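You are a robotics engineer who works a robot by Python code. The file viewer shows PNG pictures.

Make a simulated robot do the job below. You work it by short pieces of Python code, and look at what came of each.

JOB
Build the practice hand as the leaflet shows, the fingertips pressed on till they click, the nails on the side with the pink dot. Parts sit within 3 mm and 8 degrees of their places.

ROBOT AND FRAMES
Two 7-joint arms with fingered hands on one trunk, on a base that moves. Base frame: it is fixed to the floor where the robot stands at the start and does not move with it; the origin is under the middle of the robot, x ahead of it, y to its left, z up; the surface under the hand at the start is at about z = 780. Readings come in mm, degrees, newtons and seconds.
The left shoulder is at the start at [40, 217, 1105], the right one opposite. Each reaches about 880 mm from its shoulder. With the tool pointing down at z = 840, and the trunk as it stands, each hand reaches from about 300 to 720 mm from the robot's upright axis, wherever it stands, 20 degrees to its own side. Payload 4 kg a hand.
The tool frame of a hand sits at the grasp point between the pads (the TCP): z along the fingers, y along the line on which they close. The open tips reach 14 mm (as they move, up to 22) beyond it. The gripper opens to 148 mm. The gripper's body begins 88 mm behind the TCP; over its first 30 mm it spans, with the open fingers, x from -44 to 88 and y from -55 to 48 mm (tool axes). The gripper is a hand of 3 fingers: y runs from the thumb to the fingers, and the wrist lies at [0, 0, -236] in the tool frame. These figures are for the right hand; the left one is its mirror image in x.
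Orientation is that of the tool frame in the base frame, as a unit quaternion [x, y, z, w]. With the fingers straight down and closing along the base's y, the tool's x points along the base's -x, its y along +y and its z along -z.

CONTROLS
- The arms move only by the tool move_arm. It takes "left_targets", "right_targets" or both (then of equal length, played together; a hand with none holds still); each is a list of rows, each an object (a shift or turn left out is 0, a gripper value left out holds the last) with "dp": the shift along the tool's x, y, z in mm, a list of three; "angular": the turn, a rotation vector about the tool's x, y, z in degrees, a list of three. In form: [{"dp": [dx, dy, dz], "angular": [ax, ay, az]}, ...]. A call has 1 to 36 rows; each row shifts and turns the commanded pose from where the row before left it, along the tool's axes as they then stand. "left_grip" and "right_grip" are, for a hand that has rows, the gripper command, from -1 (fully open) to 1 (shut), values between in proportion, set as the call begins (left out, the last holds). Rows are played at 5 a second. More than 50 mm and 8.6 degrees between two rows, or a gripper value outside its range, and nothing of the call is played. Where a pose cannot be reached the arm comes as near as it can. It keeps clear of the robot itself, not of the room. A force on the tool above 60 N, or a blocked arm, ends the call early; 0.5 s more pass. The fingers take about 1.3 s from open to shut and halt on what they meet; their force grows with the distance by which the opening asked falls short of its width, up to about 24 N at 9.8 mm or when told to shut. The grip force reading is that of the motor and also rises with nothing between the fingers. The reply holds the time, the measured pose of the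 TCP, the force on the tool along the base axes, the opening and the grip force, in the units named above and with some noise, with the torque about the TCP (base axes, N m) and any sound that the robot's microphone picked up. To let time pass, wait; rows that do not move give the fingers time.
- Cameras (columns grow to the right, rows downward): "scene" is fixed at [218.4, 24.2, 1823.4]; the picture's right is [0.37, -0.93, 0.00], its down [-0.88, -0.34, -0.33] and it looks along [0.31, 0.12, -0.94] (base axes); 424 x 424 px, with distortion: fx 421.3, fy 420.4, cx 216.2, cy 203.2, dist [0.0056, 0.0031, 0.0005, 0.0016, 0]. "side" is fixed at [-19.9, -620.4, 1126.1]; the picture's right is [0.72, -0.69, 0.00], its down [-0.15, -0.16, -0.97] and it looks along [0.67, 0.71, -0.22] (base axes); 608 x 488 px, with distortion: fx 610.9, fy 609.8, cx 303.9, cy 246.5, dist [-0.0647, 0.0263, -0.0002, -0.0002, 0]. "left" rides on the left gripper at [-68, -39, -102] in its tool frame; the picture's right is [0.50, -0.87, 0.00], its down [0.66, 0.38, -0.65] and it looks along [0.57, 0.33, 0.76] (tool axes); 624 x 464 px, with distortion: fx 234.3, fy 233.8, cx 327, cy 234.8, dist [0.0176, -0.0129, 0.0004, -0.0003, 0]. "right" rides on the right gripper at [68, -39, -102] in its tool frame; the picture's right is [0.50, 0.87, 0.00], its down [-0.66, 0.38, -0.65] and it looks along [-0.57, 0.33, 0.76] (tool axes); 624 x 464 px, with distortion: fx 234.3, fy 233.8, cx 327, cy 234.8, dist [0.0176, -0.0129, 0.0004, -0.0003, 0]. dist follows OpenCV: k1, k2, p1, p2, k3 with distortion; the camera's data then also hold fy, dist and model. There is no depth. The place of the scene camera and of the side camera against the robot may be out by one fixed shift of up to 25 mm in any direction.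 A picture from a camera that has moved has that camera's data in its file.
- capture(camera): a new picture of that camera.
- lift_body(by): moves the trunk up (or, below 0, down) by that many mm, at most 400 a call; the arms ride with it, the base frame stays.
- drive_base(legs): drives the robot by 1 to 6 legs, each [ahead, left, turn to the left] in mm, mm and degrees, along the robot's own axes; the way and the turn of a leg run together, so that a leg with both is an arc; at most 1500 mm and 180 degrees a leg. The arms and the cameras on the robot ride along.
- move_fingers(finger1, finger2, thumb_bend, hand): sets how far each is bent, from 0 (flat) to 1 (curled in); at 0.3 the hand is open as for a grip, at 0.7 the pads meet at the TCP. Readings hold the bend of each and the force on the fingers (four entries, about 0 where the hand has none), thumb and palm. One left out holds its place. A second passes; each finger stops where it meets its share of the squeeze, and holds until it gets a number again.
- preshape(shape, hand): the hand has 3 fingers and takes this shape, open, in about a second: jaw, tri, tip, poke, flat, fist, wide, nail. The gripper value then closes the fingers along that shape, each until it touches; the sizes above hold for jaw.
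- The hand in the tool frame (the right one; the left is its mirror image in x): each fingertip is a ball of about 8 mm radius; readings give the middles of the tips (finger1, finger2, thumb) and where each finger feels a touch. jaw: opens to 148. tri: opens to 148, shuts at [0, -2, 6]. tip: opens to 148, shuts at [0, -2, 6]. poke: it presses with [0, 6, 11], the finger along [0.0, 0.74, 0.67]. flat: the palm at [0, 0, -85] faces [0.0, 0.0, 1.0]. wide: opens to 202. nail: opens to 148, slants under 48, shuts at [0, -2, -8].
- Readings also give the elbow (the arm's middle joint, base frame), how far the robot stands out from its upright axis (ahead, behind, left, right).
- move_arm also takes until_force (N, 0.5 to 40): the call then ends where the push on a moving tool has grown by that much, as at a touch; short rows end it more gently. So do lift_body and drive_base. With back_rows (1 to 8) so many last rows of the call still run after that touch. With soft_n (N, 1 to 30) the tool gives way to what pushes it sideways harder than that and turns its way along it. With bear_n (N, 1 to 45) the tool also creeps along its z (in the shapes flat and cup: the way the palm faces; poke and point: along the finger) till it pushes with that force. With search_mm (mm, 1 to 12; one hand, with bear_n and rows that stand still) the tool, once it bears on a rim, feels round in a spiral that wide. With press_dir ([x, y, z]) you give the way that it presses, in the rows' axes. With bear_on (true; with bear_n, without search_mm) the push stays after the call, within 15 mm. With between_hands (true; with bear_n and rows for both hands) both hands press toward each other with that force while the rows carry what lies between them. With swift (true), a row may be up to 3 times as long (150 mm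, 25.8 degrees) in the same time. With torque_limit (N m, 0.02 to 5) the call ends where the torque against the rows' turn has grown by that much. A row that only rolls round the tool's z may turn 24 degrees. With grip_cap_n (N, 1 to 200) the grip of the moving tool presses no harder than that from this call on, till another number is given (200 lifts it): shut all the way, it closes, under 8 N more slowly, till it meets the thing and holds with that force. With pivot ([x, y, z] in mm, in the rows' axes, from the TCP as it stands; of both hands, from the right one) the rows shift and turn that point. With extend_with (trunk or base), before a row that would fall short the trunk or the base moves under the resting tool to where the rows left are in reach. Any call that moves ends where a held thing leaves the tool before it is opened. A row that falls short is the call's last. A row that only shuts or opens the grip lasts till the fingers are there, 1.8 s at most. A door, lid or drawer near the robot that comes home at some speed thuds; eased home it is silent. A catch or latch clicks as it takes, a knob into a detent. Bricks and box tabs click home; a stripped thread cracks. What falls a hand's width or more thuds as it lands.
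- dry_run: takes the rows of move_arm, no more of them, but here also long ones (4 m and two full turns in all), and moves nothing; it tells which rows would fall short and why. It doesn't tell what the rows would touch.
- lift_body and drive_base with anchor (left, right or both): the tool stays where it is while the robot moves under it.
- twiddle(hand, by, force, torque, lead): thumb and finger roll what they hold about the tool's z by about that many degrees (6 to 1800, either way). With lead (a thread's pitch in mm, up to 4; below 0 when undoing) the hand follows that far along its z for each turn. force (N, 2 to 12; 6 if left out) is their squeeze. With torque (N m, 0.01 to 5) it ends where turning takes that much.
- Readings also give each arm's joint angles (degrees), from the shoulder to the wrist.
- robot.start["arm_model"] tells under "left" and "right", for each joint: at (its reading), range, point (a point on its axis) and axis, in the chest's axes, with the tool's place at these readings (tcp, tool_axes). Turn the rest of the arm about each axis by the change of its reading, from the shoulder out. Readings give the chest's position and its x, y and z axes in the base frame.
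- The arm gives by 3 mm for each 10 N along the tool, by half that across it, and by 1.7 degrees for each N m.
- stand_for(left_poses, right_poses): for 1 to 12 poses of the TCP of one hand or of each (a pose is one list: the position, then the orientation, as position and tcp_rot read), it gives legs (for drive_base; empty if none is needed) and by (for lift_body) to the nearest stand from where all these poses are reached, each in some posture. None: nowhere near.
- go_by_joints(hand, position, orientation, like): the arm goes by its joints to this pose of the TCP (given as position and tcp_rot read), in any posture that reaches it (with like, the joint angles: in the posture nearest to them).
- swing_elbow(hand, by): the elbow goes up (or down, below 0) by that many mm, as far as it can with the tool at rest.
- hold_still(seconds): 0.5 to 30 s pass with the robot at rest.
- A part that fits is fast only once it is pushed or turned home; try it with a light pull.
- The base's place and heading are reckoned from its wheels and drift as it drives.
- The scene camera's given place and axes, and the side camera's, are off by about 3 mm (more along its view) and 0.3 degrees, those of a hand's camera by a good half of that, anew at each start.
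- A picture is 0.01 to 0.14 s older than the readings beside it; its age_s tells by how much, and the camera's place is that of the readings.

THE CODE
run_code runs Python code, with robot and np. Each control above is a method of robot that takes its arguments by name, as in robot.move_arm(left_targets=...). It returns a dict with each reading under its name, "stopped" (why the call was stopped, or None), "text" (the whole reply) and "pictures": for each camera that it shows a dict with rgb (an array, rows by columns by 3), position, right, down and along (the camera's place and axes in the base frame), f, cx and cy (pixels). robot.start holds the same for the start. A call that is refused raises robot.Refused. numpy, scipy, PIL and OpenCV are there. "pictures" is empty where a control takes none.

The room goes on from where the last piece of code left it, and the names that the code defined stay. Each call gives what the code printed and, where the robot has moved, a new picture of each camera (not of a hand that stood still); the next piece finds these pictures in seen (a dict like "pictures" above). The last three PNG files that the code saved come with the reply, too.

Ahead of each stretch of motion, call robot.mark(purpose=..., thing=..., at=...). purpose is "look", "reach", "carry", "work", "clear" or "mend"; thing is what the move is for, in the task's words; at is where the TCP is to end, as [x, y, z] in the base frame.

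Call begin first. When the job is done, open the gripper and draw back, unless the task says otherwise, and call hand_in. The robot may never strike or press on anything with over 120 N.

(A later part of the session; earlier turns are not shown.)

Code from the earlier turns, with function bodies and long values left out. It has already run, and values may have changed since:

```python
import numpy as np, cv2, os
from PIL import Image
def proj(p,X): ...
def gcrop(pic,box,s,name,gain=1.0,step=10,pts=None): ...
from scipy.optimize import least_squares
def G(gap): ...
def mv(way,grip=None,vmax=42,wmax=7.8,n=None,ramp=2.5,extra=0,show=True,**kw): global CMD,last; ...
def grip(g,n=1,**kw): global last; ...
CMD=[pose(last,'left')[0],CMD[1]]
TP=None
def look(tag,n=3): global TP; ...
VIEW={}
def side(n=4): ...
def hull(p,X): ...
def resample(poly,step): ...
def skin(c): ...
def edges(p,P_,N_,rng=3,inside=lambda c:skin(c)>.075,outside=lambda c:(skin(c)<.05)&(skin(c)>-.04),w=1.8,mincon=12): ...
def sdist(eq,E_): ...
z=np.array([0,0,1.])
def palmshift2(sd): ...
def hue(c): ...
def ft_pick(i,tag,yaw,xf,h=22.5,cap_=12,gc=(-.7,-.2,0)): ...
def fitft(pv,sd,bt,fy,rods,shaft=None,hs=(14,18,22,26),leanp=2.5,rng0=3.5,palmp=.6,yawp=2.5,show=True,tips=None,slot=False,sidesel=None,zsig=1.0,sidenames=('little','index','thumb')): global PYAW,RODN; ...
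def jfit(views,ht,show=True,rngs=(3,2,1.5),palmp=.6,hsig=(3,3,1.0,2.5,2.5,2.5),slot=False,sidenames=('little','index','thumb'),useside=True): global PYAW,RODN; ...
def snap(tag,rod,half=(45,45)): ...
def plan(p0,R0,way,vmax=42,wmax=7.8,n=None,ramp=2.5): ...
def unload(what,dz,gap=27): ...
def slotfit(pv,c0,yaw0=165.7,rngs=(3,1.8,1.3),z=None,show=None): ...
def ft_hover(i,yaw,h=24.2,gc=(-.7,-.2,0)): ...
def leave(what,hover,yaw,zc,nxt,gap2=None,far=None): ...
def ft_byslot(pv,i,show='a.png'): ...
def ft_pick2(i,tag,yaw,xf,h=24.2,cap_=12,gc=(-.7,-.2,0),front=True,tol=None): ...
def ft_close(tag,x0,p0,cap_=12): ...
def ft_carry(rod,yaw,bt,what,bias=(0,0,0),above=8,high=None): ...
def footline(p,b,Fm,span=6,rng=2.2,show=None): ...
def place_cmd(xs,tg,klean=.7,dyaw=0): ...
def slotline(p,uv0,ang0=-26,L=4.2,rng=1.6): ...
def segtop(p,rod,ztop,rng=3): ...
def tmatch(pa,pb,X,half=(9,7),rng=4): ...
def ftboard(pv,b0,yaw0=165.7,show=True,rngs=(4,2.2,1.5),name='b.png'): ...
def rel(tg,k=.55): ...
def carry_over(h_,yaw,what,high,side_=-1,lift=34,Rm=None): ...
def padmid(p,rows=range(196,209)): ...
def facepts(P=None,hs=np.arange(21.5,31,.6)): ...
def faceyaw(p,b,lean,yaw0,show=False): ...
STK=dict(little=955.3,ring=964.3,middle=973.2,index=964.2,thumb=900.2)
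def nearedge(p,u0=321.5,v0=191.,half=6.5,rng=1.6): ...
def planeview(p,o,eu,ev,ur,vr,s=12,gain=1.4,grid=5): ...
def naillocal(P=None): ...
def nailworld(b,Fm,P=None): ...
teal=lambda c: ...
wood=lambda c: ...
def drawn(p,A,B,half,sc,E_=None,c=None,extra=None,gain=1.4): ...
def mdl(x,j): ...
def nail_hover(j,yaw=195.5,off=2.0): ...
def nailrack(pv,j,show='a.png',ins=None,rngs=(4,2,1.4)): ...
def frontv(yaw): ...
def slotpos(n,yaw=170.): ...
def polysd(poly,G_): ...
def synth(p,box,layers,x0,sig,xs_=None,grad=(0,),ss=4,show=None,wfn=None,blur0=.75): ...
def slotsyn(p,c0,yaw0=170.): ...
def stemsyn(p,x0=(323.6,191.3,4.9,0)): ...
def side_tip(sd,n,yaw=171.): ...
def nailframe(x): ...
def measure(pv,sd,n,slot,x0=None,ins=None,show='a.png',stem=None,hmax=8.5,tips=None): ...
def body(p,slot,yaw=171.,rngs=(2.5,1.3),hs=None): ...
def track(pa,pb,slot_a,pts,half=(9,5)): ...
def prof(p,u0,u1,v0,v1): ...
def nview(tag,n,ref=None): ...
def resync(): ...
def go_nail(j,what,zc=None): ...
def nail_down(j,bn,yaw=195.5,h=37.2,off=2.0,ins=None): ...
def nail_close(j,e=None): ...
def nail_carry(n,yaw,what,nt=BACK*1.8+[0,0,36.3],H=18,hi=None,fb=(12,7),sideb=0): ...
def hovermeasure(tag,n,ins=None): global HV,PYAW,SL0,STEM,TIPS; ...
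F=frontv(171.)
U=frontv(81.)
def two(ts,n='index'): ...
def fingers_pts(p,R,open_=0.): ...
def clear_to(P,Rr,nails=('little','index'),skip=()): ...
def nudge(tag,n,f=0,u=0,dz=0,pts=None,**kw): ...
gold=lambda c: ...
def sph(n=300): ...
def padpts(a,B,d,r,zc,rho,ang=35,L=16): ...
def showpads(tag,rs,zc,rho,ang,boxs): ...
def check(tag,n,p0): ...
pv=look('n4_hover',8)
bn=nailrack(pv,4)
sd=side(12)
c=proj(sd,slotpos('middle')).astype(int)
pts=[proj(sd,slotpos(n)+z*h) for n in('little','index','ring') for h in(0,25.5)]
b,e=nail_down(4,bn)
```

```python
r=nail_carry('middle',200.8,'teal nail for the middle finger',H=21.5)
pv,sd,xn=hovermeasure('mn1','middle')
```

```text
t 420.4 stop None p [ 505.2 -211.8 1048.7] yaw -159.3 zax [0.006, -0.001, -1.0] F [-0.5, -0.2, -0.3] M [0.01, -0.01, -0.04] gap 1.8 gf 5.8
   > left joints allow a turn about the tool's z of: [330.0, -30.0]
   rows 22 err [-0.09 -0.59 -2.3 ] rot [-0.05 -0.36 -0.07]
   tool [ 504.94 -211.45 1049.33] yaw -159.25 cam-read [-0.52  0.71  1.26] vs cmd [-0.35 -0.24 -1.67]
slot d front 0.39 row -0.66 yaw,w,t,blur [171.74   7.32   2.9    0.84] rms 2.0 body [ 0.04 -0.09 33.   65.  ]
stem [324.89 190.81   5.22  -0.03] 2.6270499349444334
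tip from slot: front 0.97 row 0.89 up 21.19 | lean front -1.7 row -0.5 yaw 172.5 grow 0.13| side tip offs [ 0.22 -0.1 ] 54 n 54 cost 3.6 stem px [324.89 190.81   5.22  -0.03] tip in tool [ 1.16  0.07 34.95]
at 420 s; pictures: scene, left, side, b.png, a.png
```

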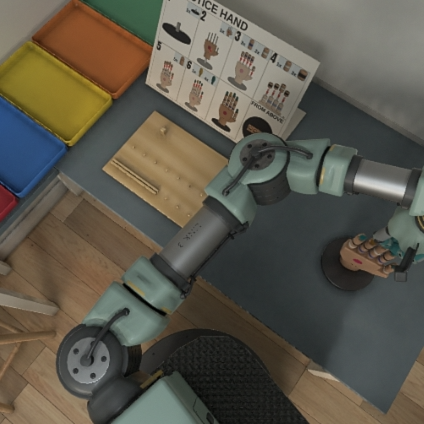

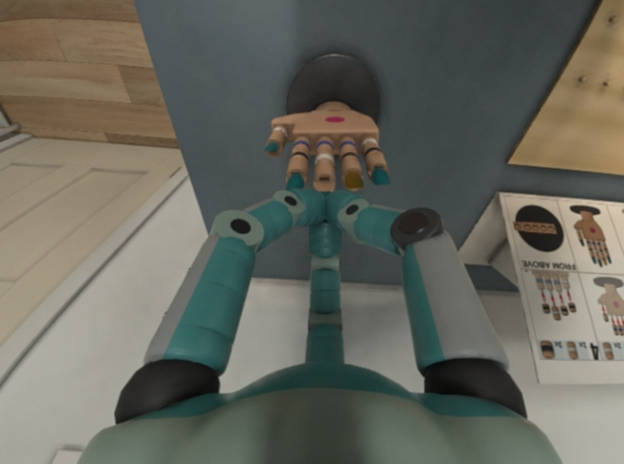

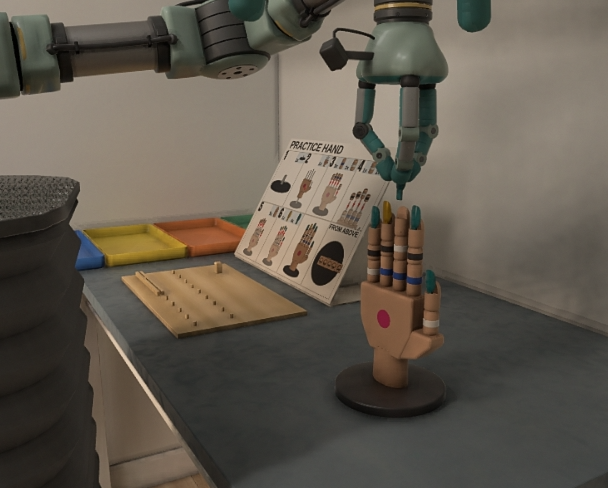

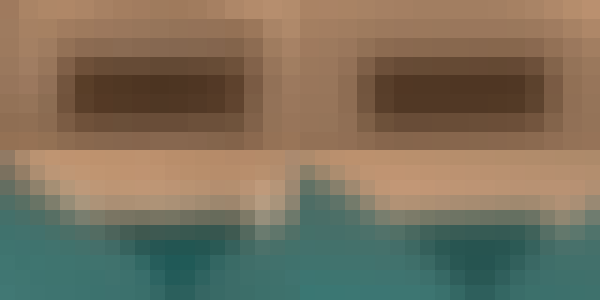

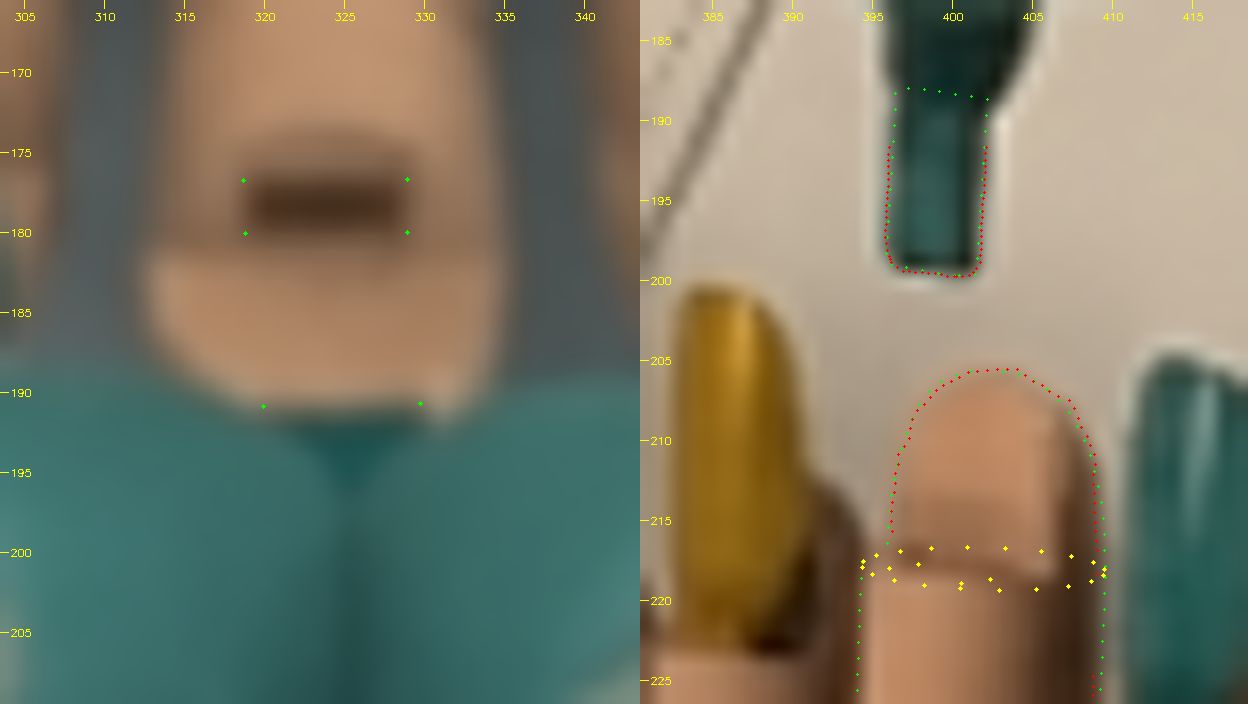

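```python
p0=TP[0].copy(); Z0=p0[2]-20.7; PTT=[np.array([-4.15,.66,-33.5])]
c0=CMD[0].copy(); tg=c0-U*1.0-F*.1-z*19.4
robot.mark(purpose='carry',thing='teal nail for the middle finger',at=(tg-z*10).tolist())
r=mv([(c0+F*.6-U*.7-z*9,CMD[1]),(tg,CMD[1])],vmax=4.5,ramp=1.5,until_force=2)
check('mn2','middle',p0); two(('mn1','mn2'),'middle')
```

```text
t 422.1 stop None p [ 504.5 -211.5 1031.3] yaw -159.3 zax [0.006, -0.001, -1.0] F [0.5, -0.8, 0.0] M [0.01, 0.01, 0.0] gap 1.8 gf 6.2
   > left joints allow a turn about the tool's z of: [340.0, -30.0]
   rows 6 err [-0.73  0.71 -0.3 ] rot [-0.05 -0.36 -0.07]
   tool [ 504.63 -212.25 1031.44] yaw -159.25 cam-read [ 0.26 -1.49  0.28] vs cmd [-0.6  -0.03 -0.16]
palm [ 0.02 -0.17  0.07  0.91]
H 2.81 moved front 0.18 row -0.84
track [(-0.41, -0.79, 0.978)]
slot front edge px [323.7  189.83] wanted for stem [323.67 192.36] stem [324.89 190.81]
at 422 s; pictures: scene, left, side, a.png
```

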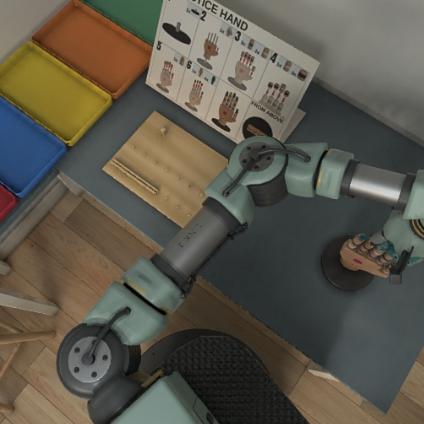

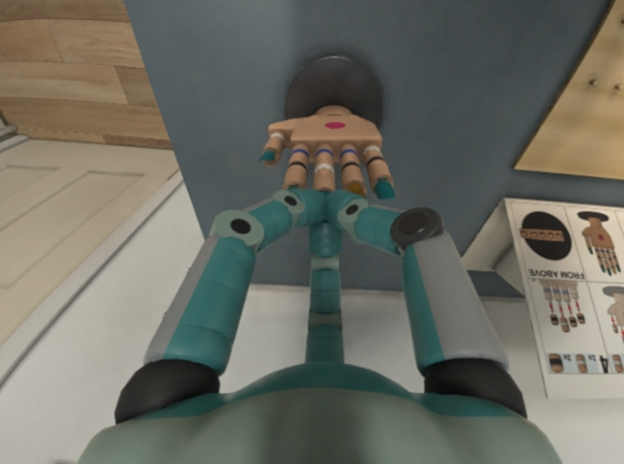

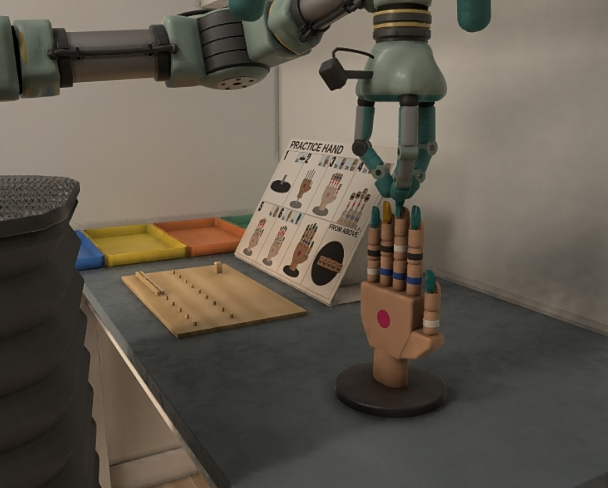

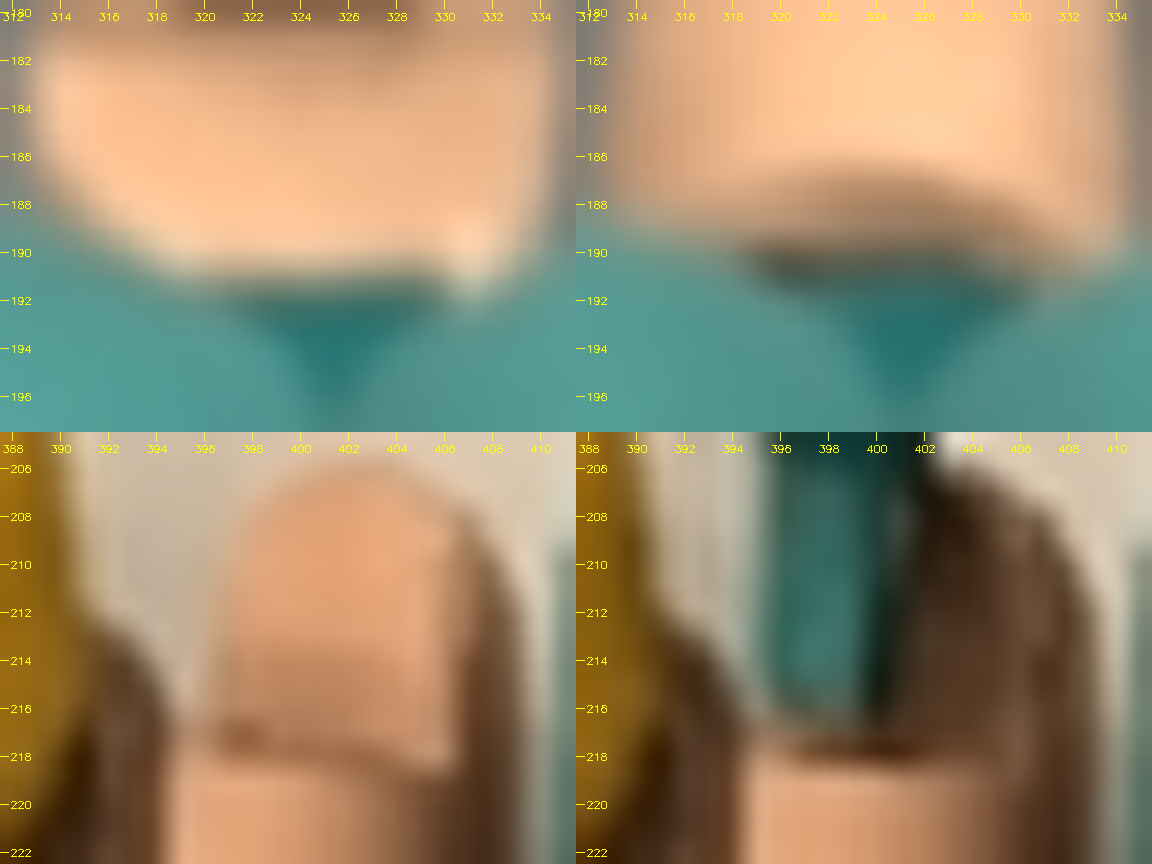

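```python
Z0=TP[0][2]-2.4
robot.mark(purpose='work',thing='teal nail into the middle fingertip',at=(TP[0]-z*10).tolist())
r=nudge('mn3','middle',f=-.7,u=-.85,dz=-1.5); two(('mn2','mn3'),'middle')
```

```text
t 422.9 stop None p [ 505.5 -211.9 1028.8] yaw -159.3 zax [0.006, -0.001, -1.0] F [0.0, -0.8, 1.3] M [0.0, 0.02, 0.01] gap 1.9 gf 6.1
   > left joints allow a turn about the tool's z of: [340.0, -30.0]
   rows 3 err [-0.29  1.26 -1.3 ] rot [-0.05 -0.36 -0.07]
   tool [ 504.53 -212.4  1029.77] yaw -159.25 cam-read [-1.94 -0.99  1.95] vs cmd [-1.26  0.77 -0.33]
palm [-0.05 -0.26  0.1   1.07]
H 0.74 moved front 0.07 row -0.16
track [(-0.08, -0.54, 0.979)]
slot front edge px [324.28 190.71] wanted for stem [324.28 191.66] stem [324.89 190.81]
at 423 s; pictures: scene, side, a.png
```

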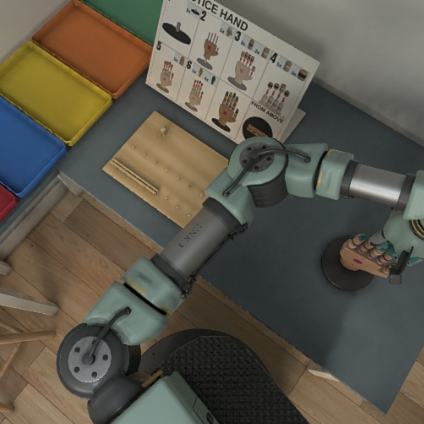

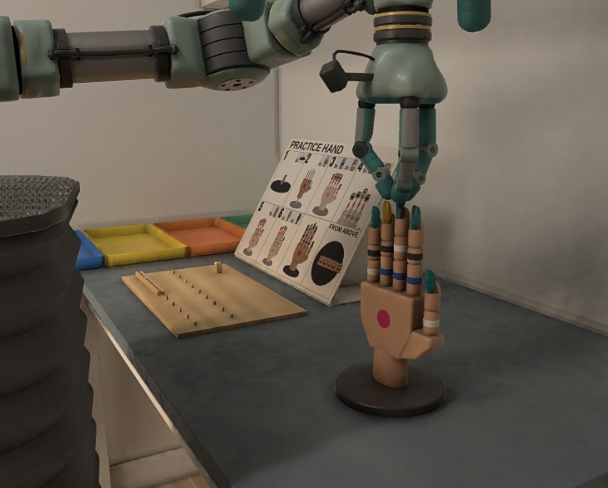

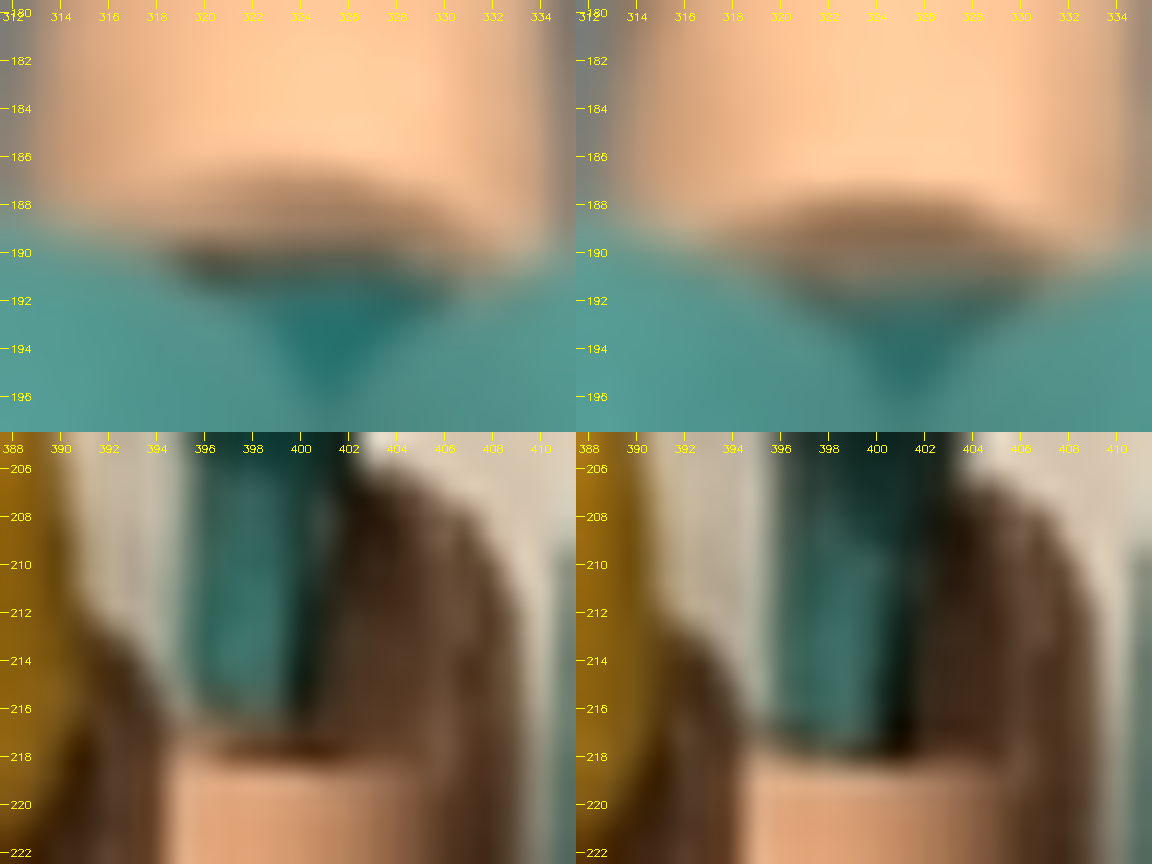

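```python
r=nudge('mn4','middle',f=-.15,u=-.5,dz=.35); two(('mn3','mn4'),'middle')
```

```text
t 423.6 stop None p [ 503.8 -211.2 1028.6] yaw -159.3 zax [0.006, 0.001, -1.0] F [0.6, 0.1, 0.4] M [-0.03, -0.01, -0.02] gap 1.9 gf 5.8
   > left joints allow a turn about the tool's z of: [340.0, -30.0]
   rows 1 err [-2.06  2.48 -1.85] rot [ 0.06 -0.34 -0.07]
   tool [ 504.25 -211.66 1029.52] yaw -159.28 cam-read [ 0.91 -0.92  1.83] vs cmd [-1.61  2.02 -0.93]
palm [ 0.04 -0.2   0.07  1.  ]
H 0.48 moved front 0.39 row 0.68
track [(0.82, 0.4, 0.987)]
slot front edge px [324.6 190.3] wanted for stem [324.6  191.05] stem [324.89 190.81]
at 424 s; pictures: scene, side, a.png
```

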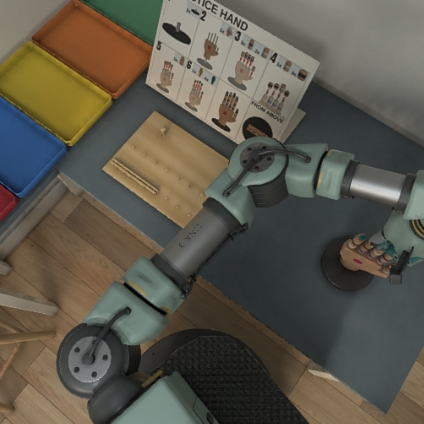

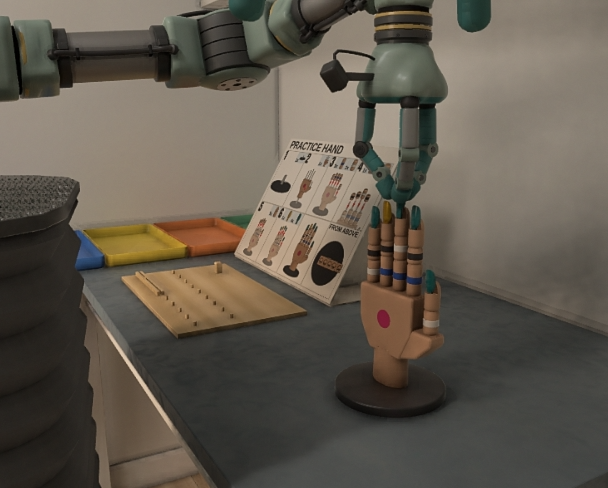

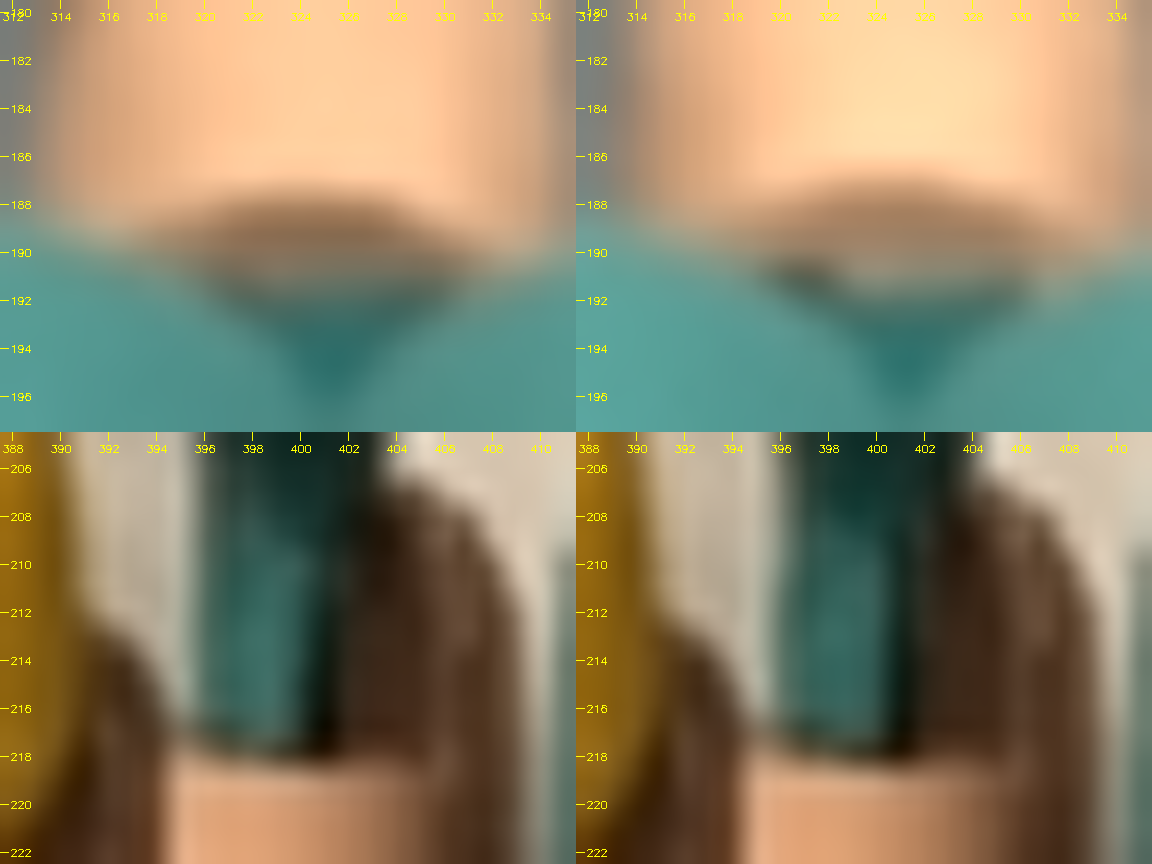

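```python
robot.mark(purpose='mend',thing='teal nail into the middle fingertip',at=(TP[0]+z*.8).tolist())
r=nudge('mn5','middle',f=0,u=-.2,dz=.8); two(('mn4','mn5'),'middle')
```

```text
t 424.0 stop None p [ 503.7 -211.3 1028.9] yaw -159.3 zax [0.006, 0.001, -1.0] F [-0.4, -0.5, 0.1] M [0.02, 0.01, 0.02] gap 1.9 gf 5.7
   > left joints allow a turn about the tool's z of: [340.0, -30.0]
   rows 2 err [-2.13  2.58 -2.35] rot [ 0.06 -0.34 -0.07]
   tool [ 504.17 -211.73 1029.83] yaw -159.28 cam-read [ 0.94 -0.86  1.86] vs cmd [-1.66  2.15 -1.42]
palm [ 0.04 -0.2   0.07  0.93]
H 0.79 moved front 0.07 row -0.08
track [(1.06, 0.63, 0.983)]
slot front edge px [325.07 189.83] wanted for stem [325.07 190.82] stem [324.89 190.81]
at 424 s; pictures: scene, side, a.png
```

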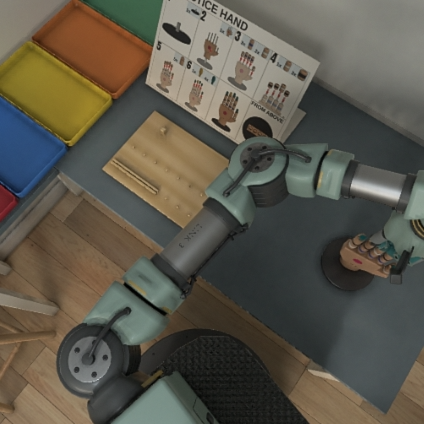

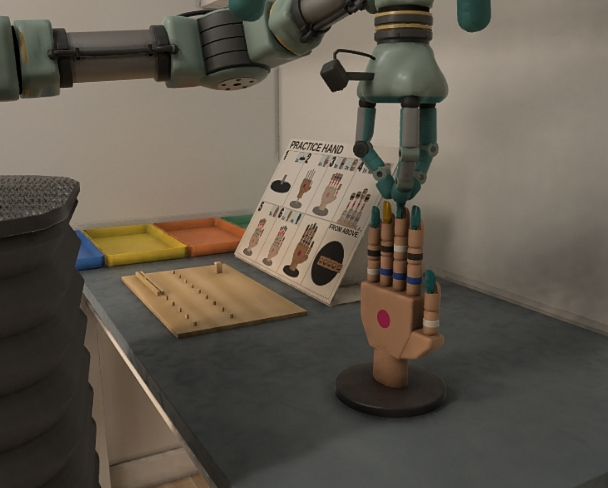

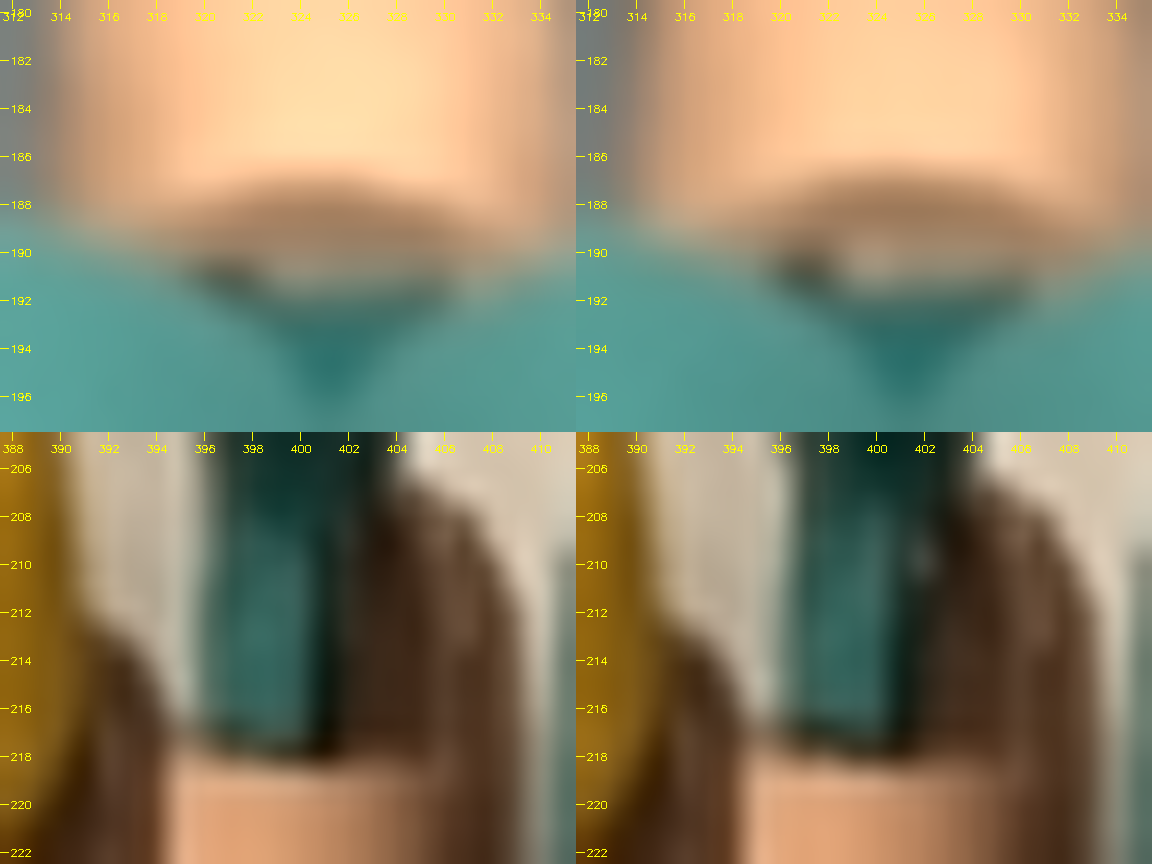

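```python
for t in('mn1','mn2','mn3','mn4','mn5'):
    a_=VIEW[t]['rgb'].astype(float); print(t); print(np.round(100*skin(a_[189:194,316:335])).astype(int))
    if t in('mn2','mn5'): print(np.round(a_[188:194,316:335].mean(-1)).astype(int))
for t in('mn1','mn2','mn3','mn4','mn5'):
    a_=VIEW[t+'_sd']['rgb'].astype(float); print(t); 
    print(np.round(a_[[207,211,215,216,217,218,219],393:406].mean(-1)).astype(int))
```

```text
mn1
[[  3   5   6   7   8   8   8   8   8   8   8   8   8   8   8   7   7   5   2]
 [ -3   0   2   4   6   6   6   6   6   6   6   5   5   5   6   6   5   2  -2]
 [-10  -7  -4  -2   0   2   1   1   1   0   0  -1  -1   0   1   1   0  -3  -8]
 [-15 -14 -12  -9  -8  -8  -9 -10 -11 -12 -13 -13 -13 -10  -7  -5  -7 -10 -13]
 [-17 -16 -15 -15 -14 -14 -16 -18 -21 -22 -23 -22 -20 -16 -13 -11 -13 -14 -15]]
mn2
[[  2   3   5   6   7   7   7   7   7   6   7   7   7   8   8   8   7   6   4]
 [ -5  -3  -1   1   3   4   3   2   2   2   2   1   3   3   5   5   5   3   0]
 [-12 -10  -9  -7  -6  -7  -7  -8  -9 -10 -10  -9  -7  -5  -2   0  -1  -4  -6]
 [-16 -15 -13 -12 -12 -12 -14 -16 -18 -19 -20 -20 -18 -14 -10  -7  -8 -10 -13]
 [-17 -16 -16 -15 -14 -15 -17 -20 -23 -25 -25 -24 -21 -17 -14 -12 -13 -14 -15]]
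[[81 81 82 81 79 76 72 69 67 67 66 69 73 77 85 91 91 87 80]
 [74 74 74 73 71 69 67 65 63 62 61 60 62 66 71 80 86 86 80]
 [68 67 63 54 48 49 50 50 48 48 48 48 54 62 65 70 76 81 78]
 [64 63 61 54 43 40 43 43 42 43 44 43 46 52 55 64 68 70 69]
 [64 63 63 61 56 53 49 47 45 45 44 43 42 45 52 63 65 63 64]
 [63 63 62 62 62 60 55 50 45 44 43 43 46 52 58 62 62 63 63]]
mn3
[[  3   5   7   7   8   9   9   9   9   9   9   9   9   9   8   8   7   7   5]
 [ -3   0   1   3   5   6   7   6   6   5   5   5   5   6   6   6   4   3   1]
 [-11  -8  -6  -4  -2   1   1   1   0  -1  -1  -1  -1   0   1   0  -1  -3  -5]
 [-15 -14 -12 -11  -9  -8  -7  -7  -8  -9  -9 -10  -9  -9  -7  -7  -8 -10 -12]
 [-16 -16 -15 -14 -14 -13 -13 -14 -16 -17 -17 -16 -14 -13 -12 -12 -13 -14 -15]]
mn4
[[  3   4   6   7   7   8   8   8   8   8   8   8   8   8   8   8   8   7   6]
 [ -4  -2   0   2   3   5   5   5   5   5   5   4   5   5   5   5   5   3   1]
 [-11  -9  -7  -5  -4  -2  -1   0   0   0  -1  -1  -2  -1   0   0  -1  -3  -6]
 [-15 -14 -13 -12 -11 -11  -9  -8  -7  -8  -9  -9  -9  -9  -7  -7  -8 -10 -12]
 [-17 -16 -16 -15 -13 -14 -14 -15 -16 -16 -17 -17 -15 -13 -12 -11 -13 -14 -15]]
mn5
[[  3   4   5   6   7   8   8   8   8   8   7   8   8   8   8   8   8   7   5]
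 [ -4  -2   0   2   3   5   6   5   5   5   5   5   5   5   6   6   5   2   0]
 [-11  -9  -7  -5  -4  -3  -1   0   0   0   0   0  -1  -1   0   0  -1  -4  -6]
 [-15 -14 -13 -11 -11 -11 -10  -8  -8  -8  -9  -9 -10  -9  -7  -6  -7 -10 -12]
 [-16 -16 -15 -14 -14 -14 -15 -16 -17 -18 -18 -17 -16 -13 -13 -12 -13 -14 -15]]
[[83 85 84 82 78 73 67 65 63 63 63 65 67 69 75 81 83 81 77]
 [80 78 75 73 68 64 63 64 66 64 64 64 64 65 66 69 73 75 74]
 [71 71 70 68 58 51 55 68 73 69 67 68 68 66 65 67 68 69 71]
 [65 67 67 63 50 40 47 62 68 64 62 62 60 57 58 66 67 68 68]
 [65 65 64 64 58 49 46 51 52 50 49 48 47 47 53 64 66 65 65]
 [64 64 64 64 63 60 53 48 44 44 43 43 46 52 58 62 64 64 64]]
mn1
[[102 102 102 101 102 104  99  94  93  93  95  97  95]
 [ 96  96  97  96  93  94  95  93  93  94  96  96  96]
 [ 38  59  97  90  79  80  78  78  78  79  82  85  88]
 [ 39  46  85  86  77  77  75  75  75  76  81  83  84]
 [ 41  40  72  77  63  59  71  70  72  74  79  82  83]
 [ 37  41  78  85  71  68  69  66  66  63  63  70  80]
 [ 37  46  88  96  94  94  91  87  79  71  64  58  53]]
mn2
[[ 99 101  82  47  43  45  37  27  25  12  23  38  57]
 [ 90  91  74  49  47  50  45  26  21  20  22  24  32]
 [ 30  56  70  47  47  50  43  14  22  29  31  32  35]
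 [ 27  43  71  53  44  50  41  18  26  31  34  33  39]
 [ 30  37  62  64  55  46  41  27  31  31  35  36  42]
 [ 33  40  74  74  54  45  39  31  29  38  44  44  43]
 [ 35  44  89  95  92  92  89  84  74  70  65  58  50]]
mn3
[[99 99 99 56 33 32 24 21 21 17 22 42 55]
 [91 90 92 57 40 43 47 38 24 23 16 19 28]
 [28 56 88 57 44 49 49 28 11 22 24 25 27]
 [27 43 74 56 46 48 49 29  9 22 23 25 27]
 [30 35 57 46 37 46 47 26  6 22 23 25 29]
 [33 37 73 67 53 54 41 29 20 34 40 37 33]
 [35 44 91 97 93 92 89 83 74 70 65 57 47]]
mn4
[[100  99 101  71  37  26  22  23  22  20  19  39  57]
 [ 91  91  96  65  41  43  46  42  21  24  19  21  27]
 [ 29  58  95  63  46  45  45  37  12  18  23  23  25]
 [ 27  44  80  61  46  45  46  37  12  19  23  24  26]
 [ 30  35  59  51  34  38  43  34   9  20  23  24  26]
 [ 33  37  73  68  52  50  38  29  19  33  40  38  33]
 [ 34  44  90  95  93  93  89  84  73  70  65  58  48]]
mn5
[[100  98 100  95  44  33  27  25  21  21  19  39  55]
 [ 92  92  96  77  42  42  46  46  25  22  19  21  27]
 [ 29  58  97  74  47  45  45  40  15  19  25  26  28]
 [ 28  44  82  64  43  45  44  40  15  20  27  27  29]
 [ 31  35  60  50  29  27  31  31  13  22  27  27  30]
 [ 33  39  73  68  51  52  37  33  25  36  42  40  36]
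 [ 34  44  89  95  92  95  89  85  74  69  65  57  48]]
at 424 s; pictures: none, as the robot has not moved
```

```python
robot.mark(purpose='work',thing='teal nail into the middle fingertip',at=(TP[0]-z*7.5).tolist())
p0=TP[0].copy(); a=CMD[0]-U*.1-z*.8
r=mv([(a,CMD[1]),(a-z*7.6,CMD[1])],vmax=1.3,ramp=1.5,until_force=1.8)
check('mn6','middle',p0); print(r['left_finger forces'])
```

```text
t 425.9 stop None p [ 504.9 -212.7 1021.9] yaw -159.3 zax [0.006, 0.001, -1.0] F [-0.2, 0.1, 0.3] M [0.01, -0.02, 0.01] gap 2.3 gf 5.7
   > left joints allow a turn about the tool's z of: [340.0, -30.0]
   rows 8 err [-0.92  1.28 -0.95] rot [ 0.06 -0.34 -0.07]
   tool [ 505.34 -212.89 1022.22] yaw -159.26 cam-read [ 0.89 -0.38  0.63] vs cmd [-0.47  1.08 -0.63]
palm [ 0.09 -0.18  0.1   1.22]
H -6.82 moved front -1.34 row -0.97
track [(-0.0, 0.0, 0.983)]
slot front edge px [325.54 195.51] wanted for stem [325.55 195.9 ] stem [324.89 190.81]
[6.4, 6.3, 0.0, 0.1, 4.9, 0.1]
at 426 s; pictures: scene, left, side, a.png
```

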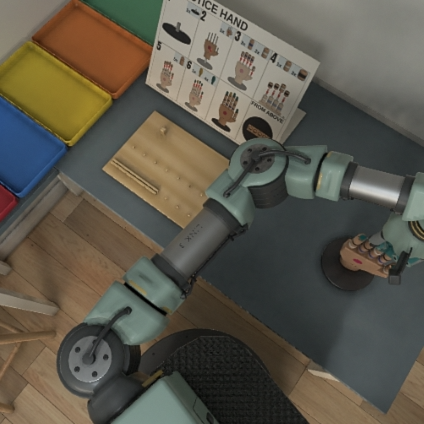

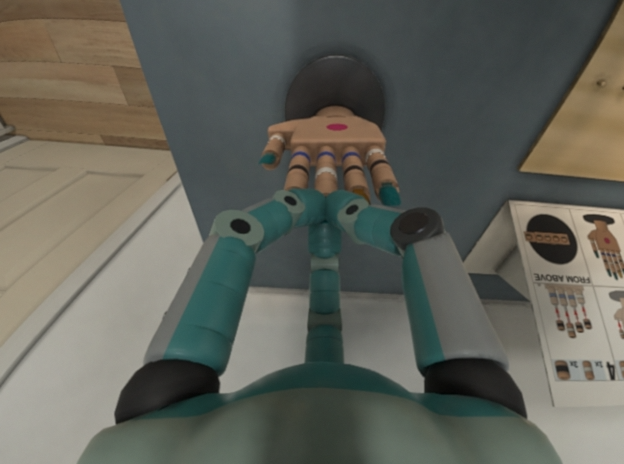

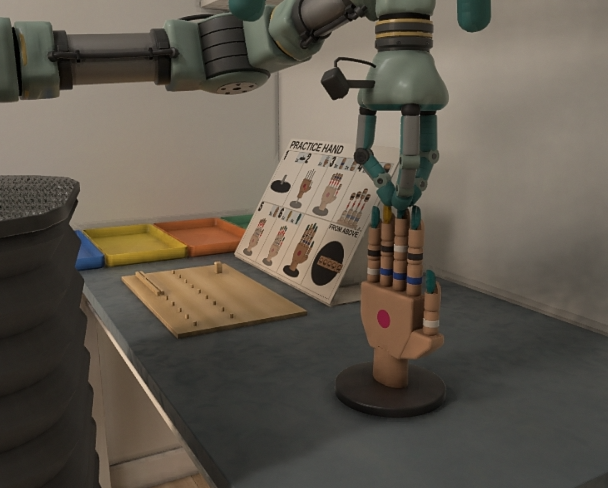

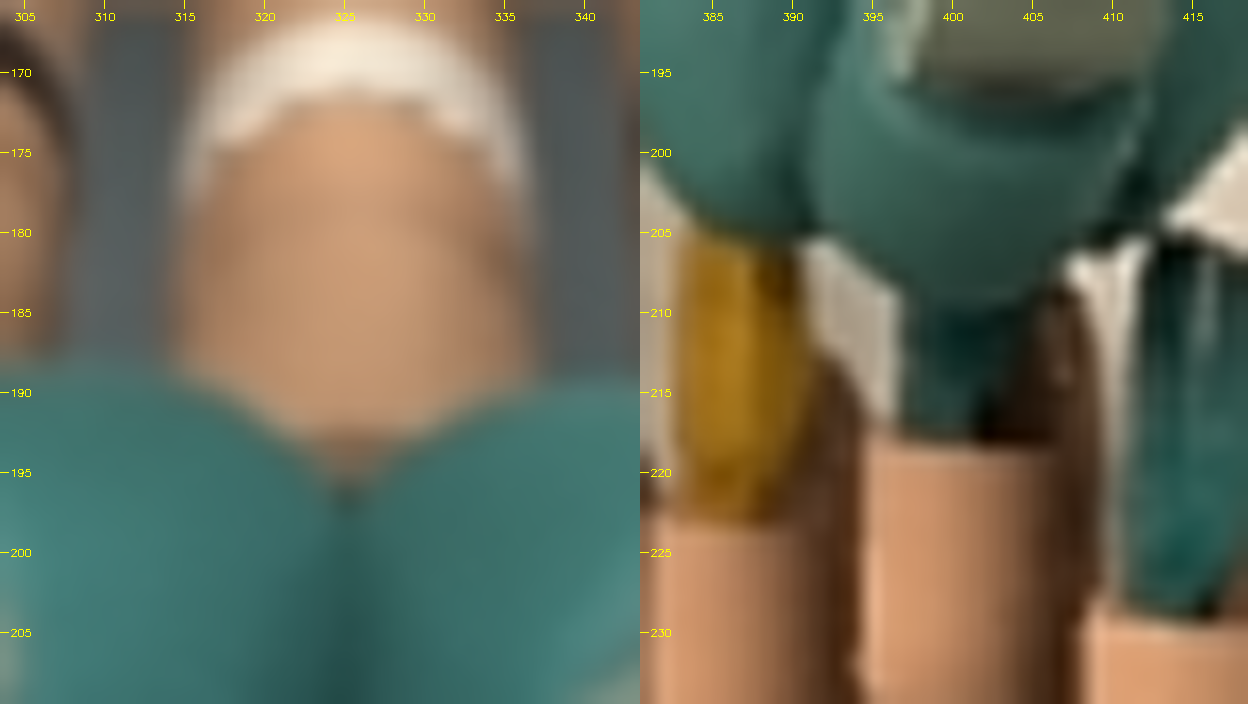

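```python
robot.mark(purpose='clear',thing='teal nail on the middle finger',at=(TP[0]+z*45+F*12).tolist())
r=grip(G(21))
assert max(r['left_finger forces'])<1 and r['left_opening']>18 if 'left_opening' in r else True
s_=CMD[0].copy()
r=mv([(s_+z*12+F*.8,CMD[1]),(s_+z*28+F*3,CMD[1]),(s_+z*45+F*12,CMD[1])],vmax=16,ramp=2.5)
pv=look('fin1',12); sd=side(16); VIEW['fin1_sd']=sd; print('palm',palmshift2(sd)[1]); c=proj(sd,slotpos('index')).astype(int)
pts=[proj(sd,slotpos(n)+z*h) for n in STK for h in(0,25.5)]
gcrop(sd,(c[0]-55,c[1]-42,c[0]+40,c[1]+85),8,'b.png',1.6,step=10,pts=np.array(pts))
gcrop(pv,(255,100,405,205),8,'a.png',1.4,step=10);
```

```text
t 427.2 stop None p [ 504.9 -212.4 1021.5] yaw -159.3 zax [0.006, 0.001, -1.0] F [0.2, 0.9, 0.1] M [-0.01, -0.04, -0.02] gap 22.0 gf 0.1
   > left joints allow a turn about the tool's z of: [340.0, -30.0]
   tips [[-15.9, 8.6, 4.9], [15.9, 9.0, 5.8], [-0.3, -17.9, 5.5]] ff [0.0, 0.0, 0.1, 0.0, 0.1, 0.0]
t 428.9 stop None p [ 493.5 -210.6 1066.2] yaw -159.3 zax [0.006, -0.001, -1.0] F [1.1, -0.1, -0.5] M [0.0, 0.0, 0.0] gap 21.1 gf 0.0
   > left joints allow a turn about the tool's z of: [330.0, -30.0]
   rows 6 err [-0.46  1.5  -1.65] rot [-0.05 -0.36 -0.07]
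   tool [ 492.71 -211.   1066.54] yaw -159.28 cam-read [-1.58 -0.79  0.68] vs cmd [-1.26  1.1  -1.31]
palm [-0.01 -0.23  0.08  0.95]
at 429 s; pictures: scene, left, side, b.png, a.png
```

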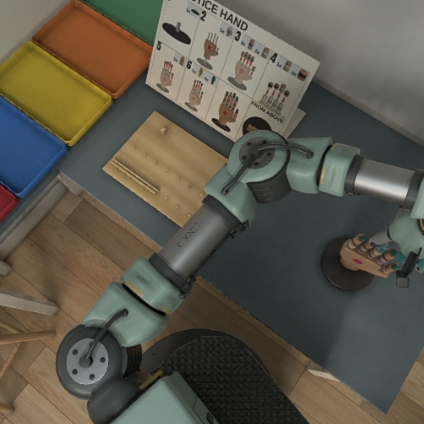

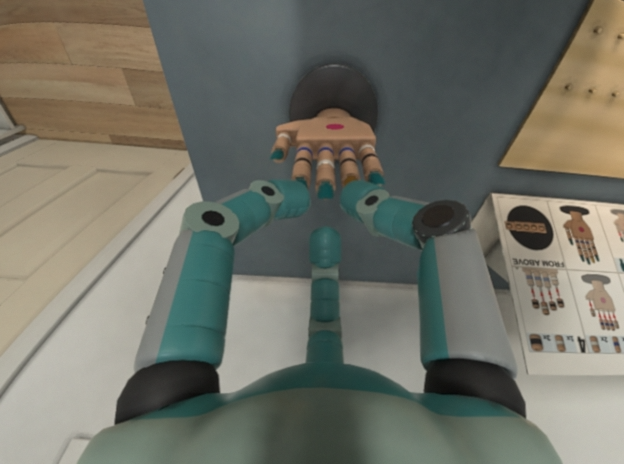

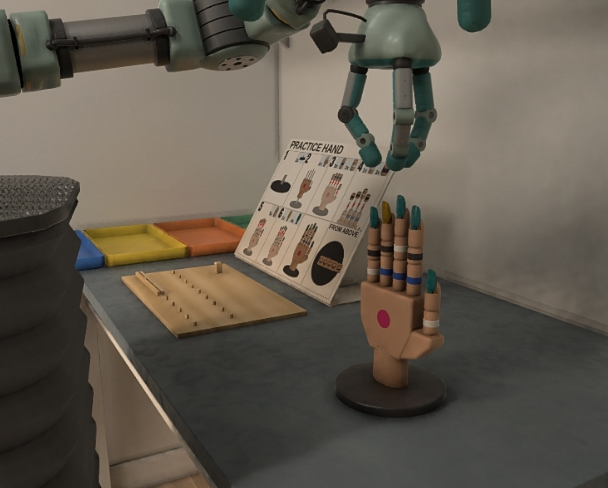

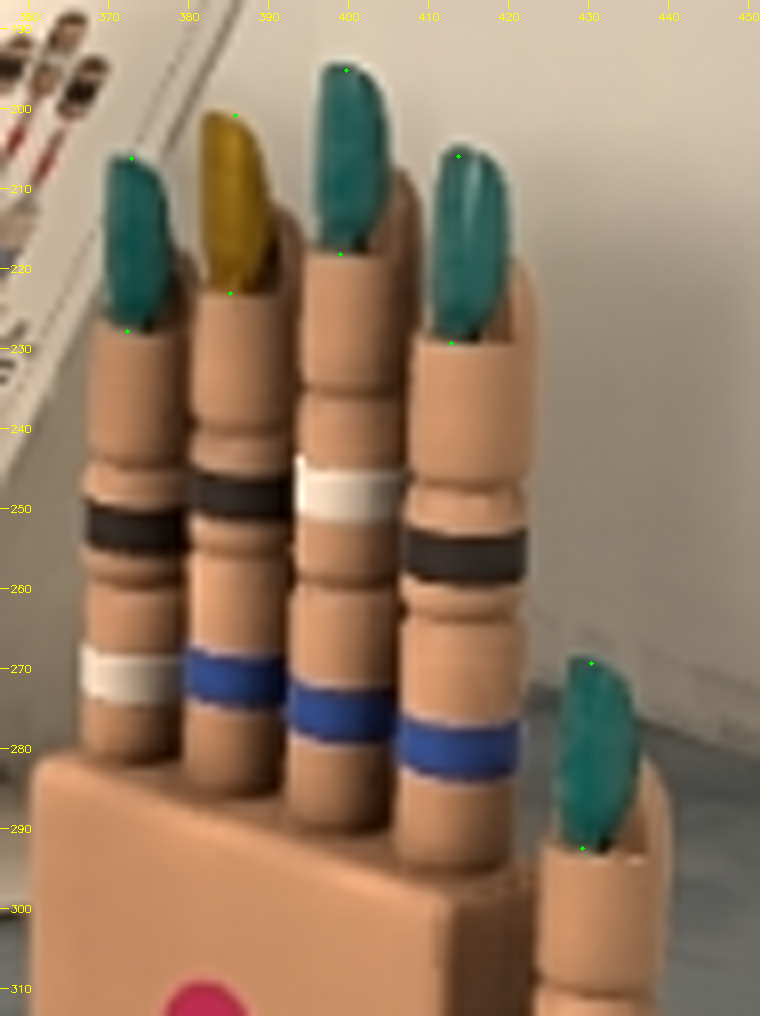

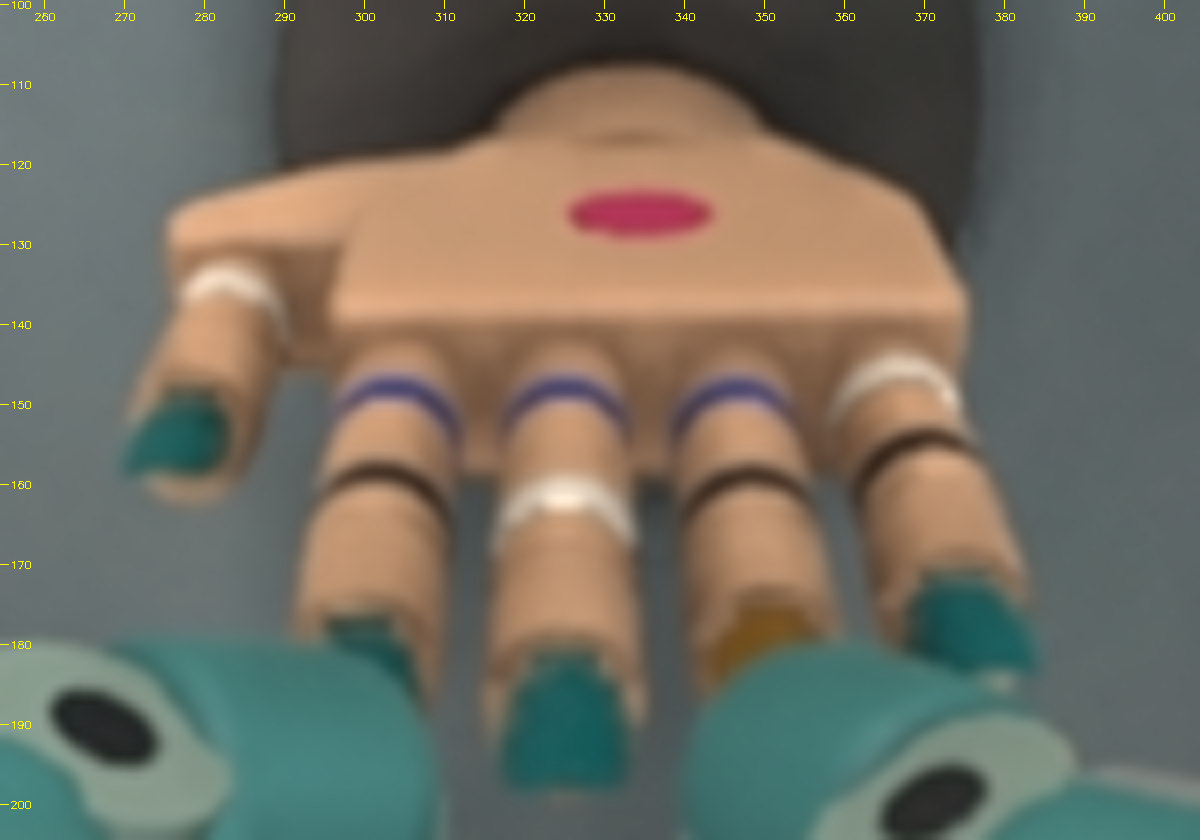

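```python
def nailfit(n,pv,sd,ins):
    so=side_tip(VIEW['mn1_sd'],'middle'); off=so[3]*so[0][0]+z*so[0][1]; s0=slotpos(n,171.)
    x=np.array([0,0,-10.,0,0,171.])
    def W(x,o):
        Fm=nailframe(np.r_[x,0]); return nailworld(s0+o+np.r_[x[:2],0]+Fm[:,2]*x[2],Fm)
    for rng in(3,1.6,1.2):
        P_,N_=resample(hull(sd,W(x,off)[0])[0],.5); m=P_[:,1]<proj(sd,s0+z*5)[1]
        E=edges(sd,P_[m],N_[m],rng=rng,w=1.4,inside=ins,outside=lambda c:~ins(c))
        s=least_squares(lambda x:np.r_[sdist(hull(sd,W(x,off)[0])[1],E)/.3,x[:2]/.4,x[3:5]/5,(x[5]-171)/3],x,loss='soft_l1'); x=s.x
    return x,len(E),s.cost
for tag in('fin1',):
    for n in STK:
        x,k,c_=nailfit(n,VIEW[tag],VIEW[tag+'_sd'],gold if n=='ring' else teal); print(n,'depth %.1f lean front %.1f row %.1f yaw %.1f shift'%(-x[2],x[3:5]@F[:2],x[3:5]@U[:2],x[5]),x[:2],k,round(c_,1))
import os; print(sorted(f for f in os.listdir('.') if 'leaf' in f.lower())); print([k for k in VIEW][:40])
im=VIEW['fin1']['rgb'][190:380,480:624]; Image.fromarray(cv2.resize(np.clip(im[::-1,::-1].astype(float)*1.4,0,255).astype(np.uint8),None,fx=6,fy=6,interpolation=cv2.INTER_CUBIC)).save('a.png')
gcrop(VIEW['fin1_sd'],(228,135,452,420),4,'b.png',1.5,step=50);
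```

```text
little depth 10.2 lean front 3.8 row 1.2 yaw 174.3 shift [ 0.3  -0.41] 75 20.3
ring depth 10.7 lean front 3.5 row 6.4 yaw 173.1 shift [ 0.16 -0.26] 68 31.6
middle depth 9.7 lean front 1.3 row 1.4 yaw 172.6 shift [ 0.02 -0.06] 88 5.4
index depth 9.9 lean front -10.0 row 7.1 yaw 185.2 shift [-0.24  0.35] 88 52.5
thumb depth 9.5 lean front 4.1 row -1.5 yaw 172.3 shift [ 0.21 -0.4 ] 74 19.4
[]
['s8_hover', 's8_low', 's8_grip', 'index1', 'index1_in', 'index1b', 'index1c', 'index1d', 'index1e', 's6_hover', 's6_low', 's6_grip', 'mid1', 'middle_in', 's5_hover', 's5_low', 's5_grip', 'lit1', 'lit2', 'little_in', 's4_hover', 's4_low', 's4_grip', 'ring1', 'ring2', 'ring_in', 's2_hover', 's2_low', 's2_grip', 'th1', 'th2', 'thumb_in', 's7_hover', 's7_low', 's7_grip', 'ik1', 'ik2', 'index_in', 's3_hover', 's3_low']
at 429 s; pictures: a.png, b.png
```

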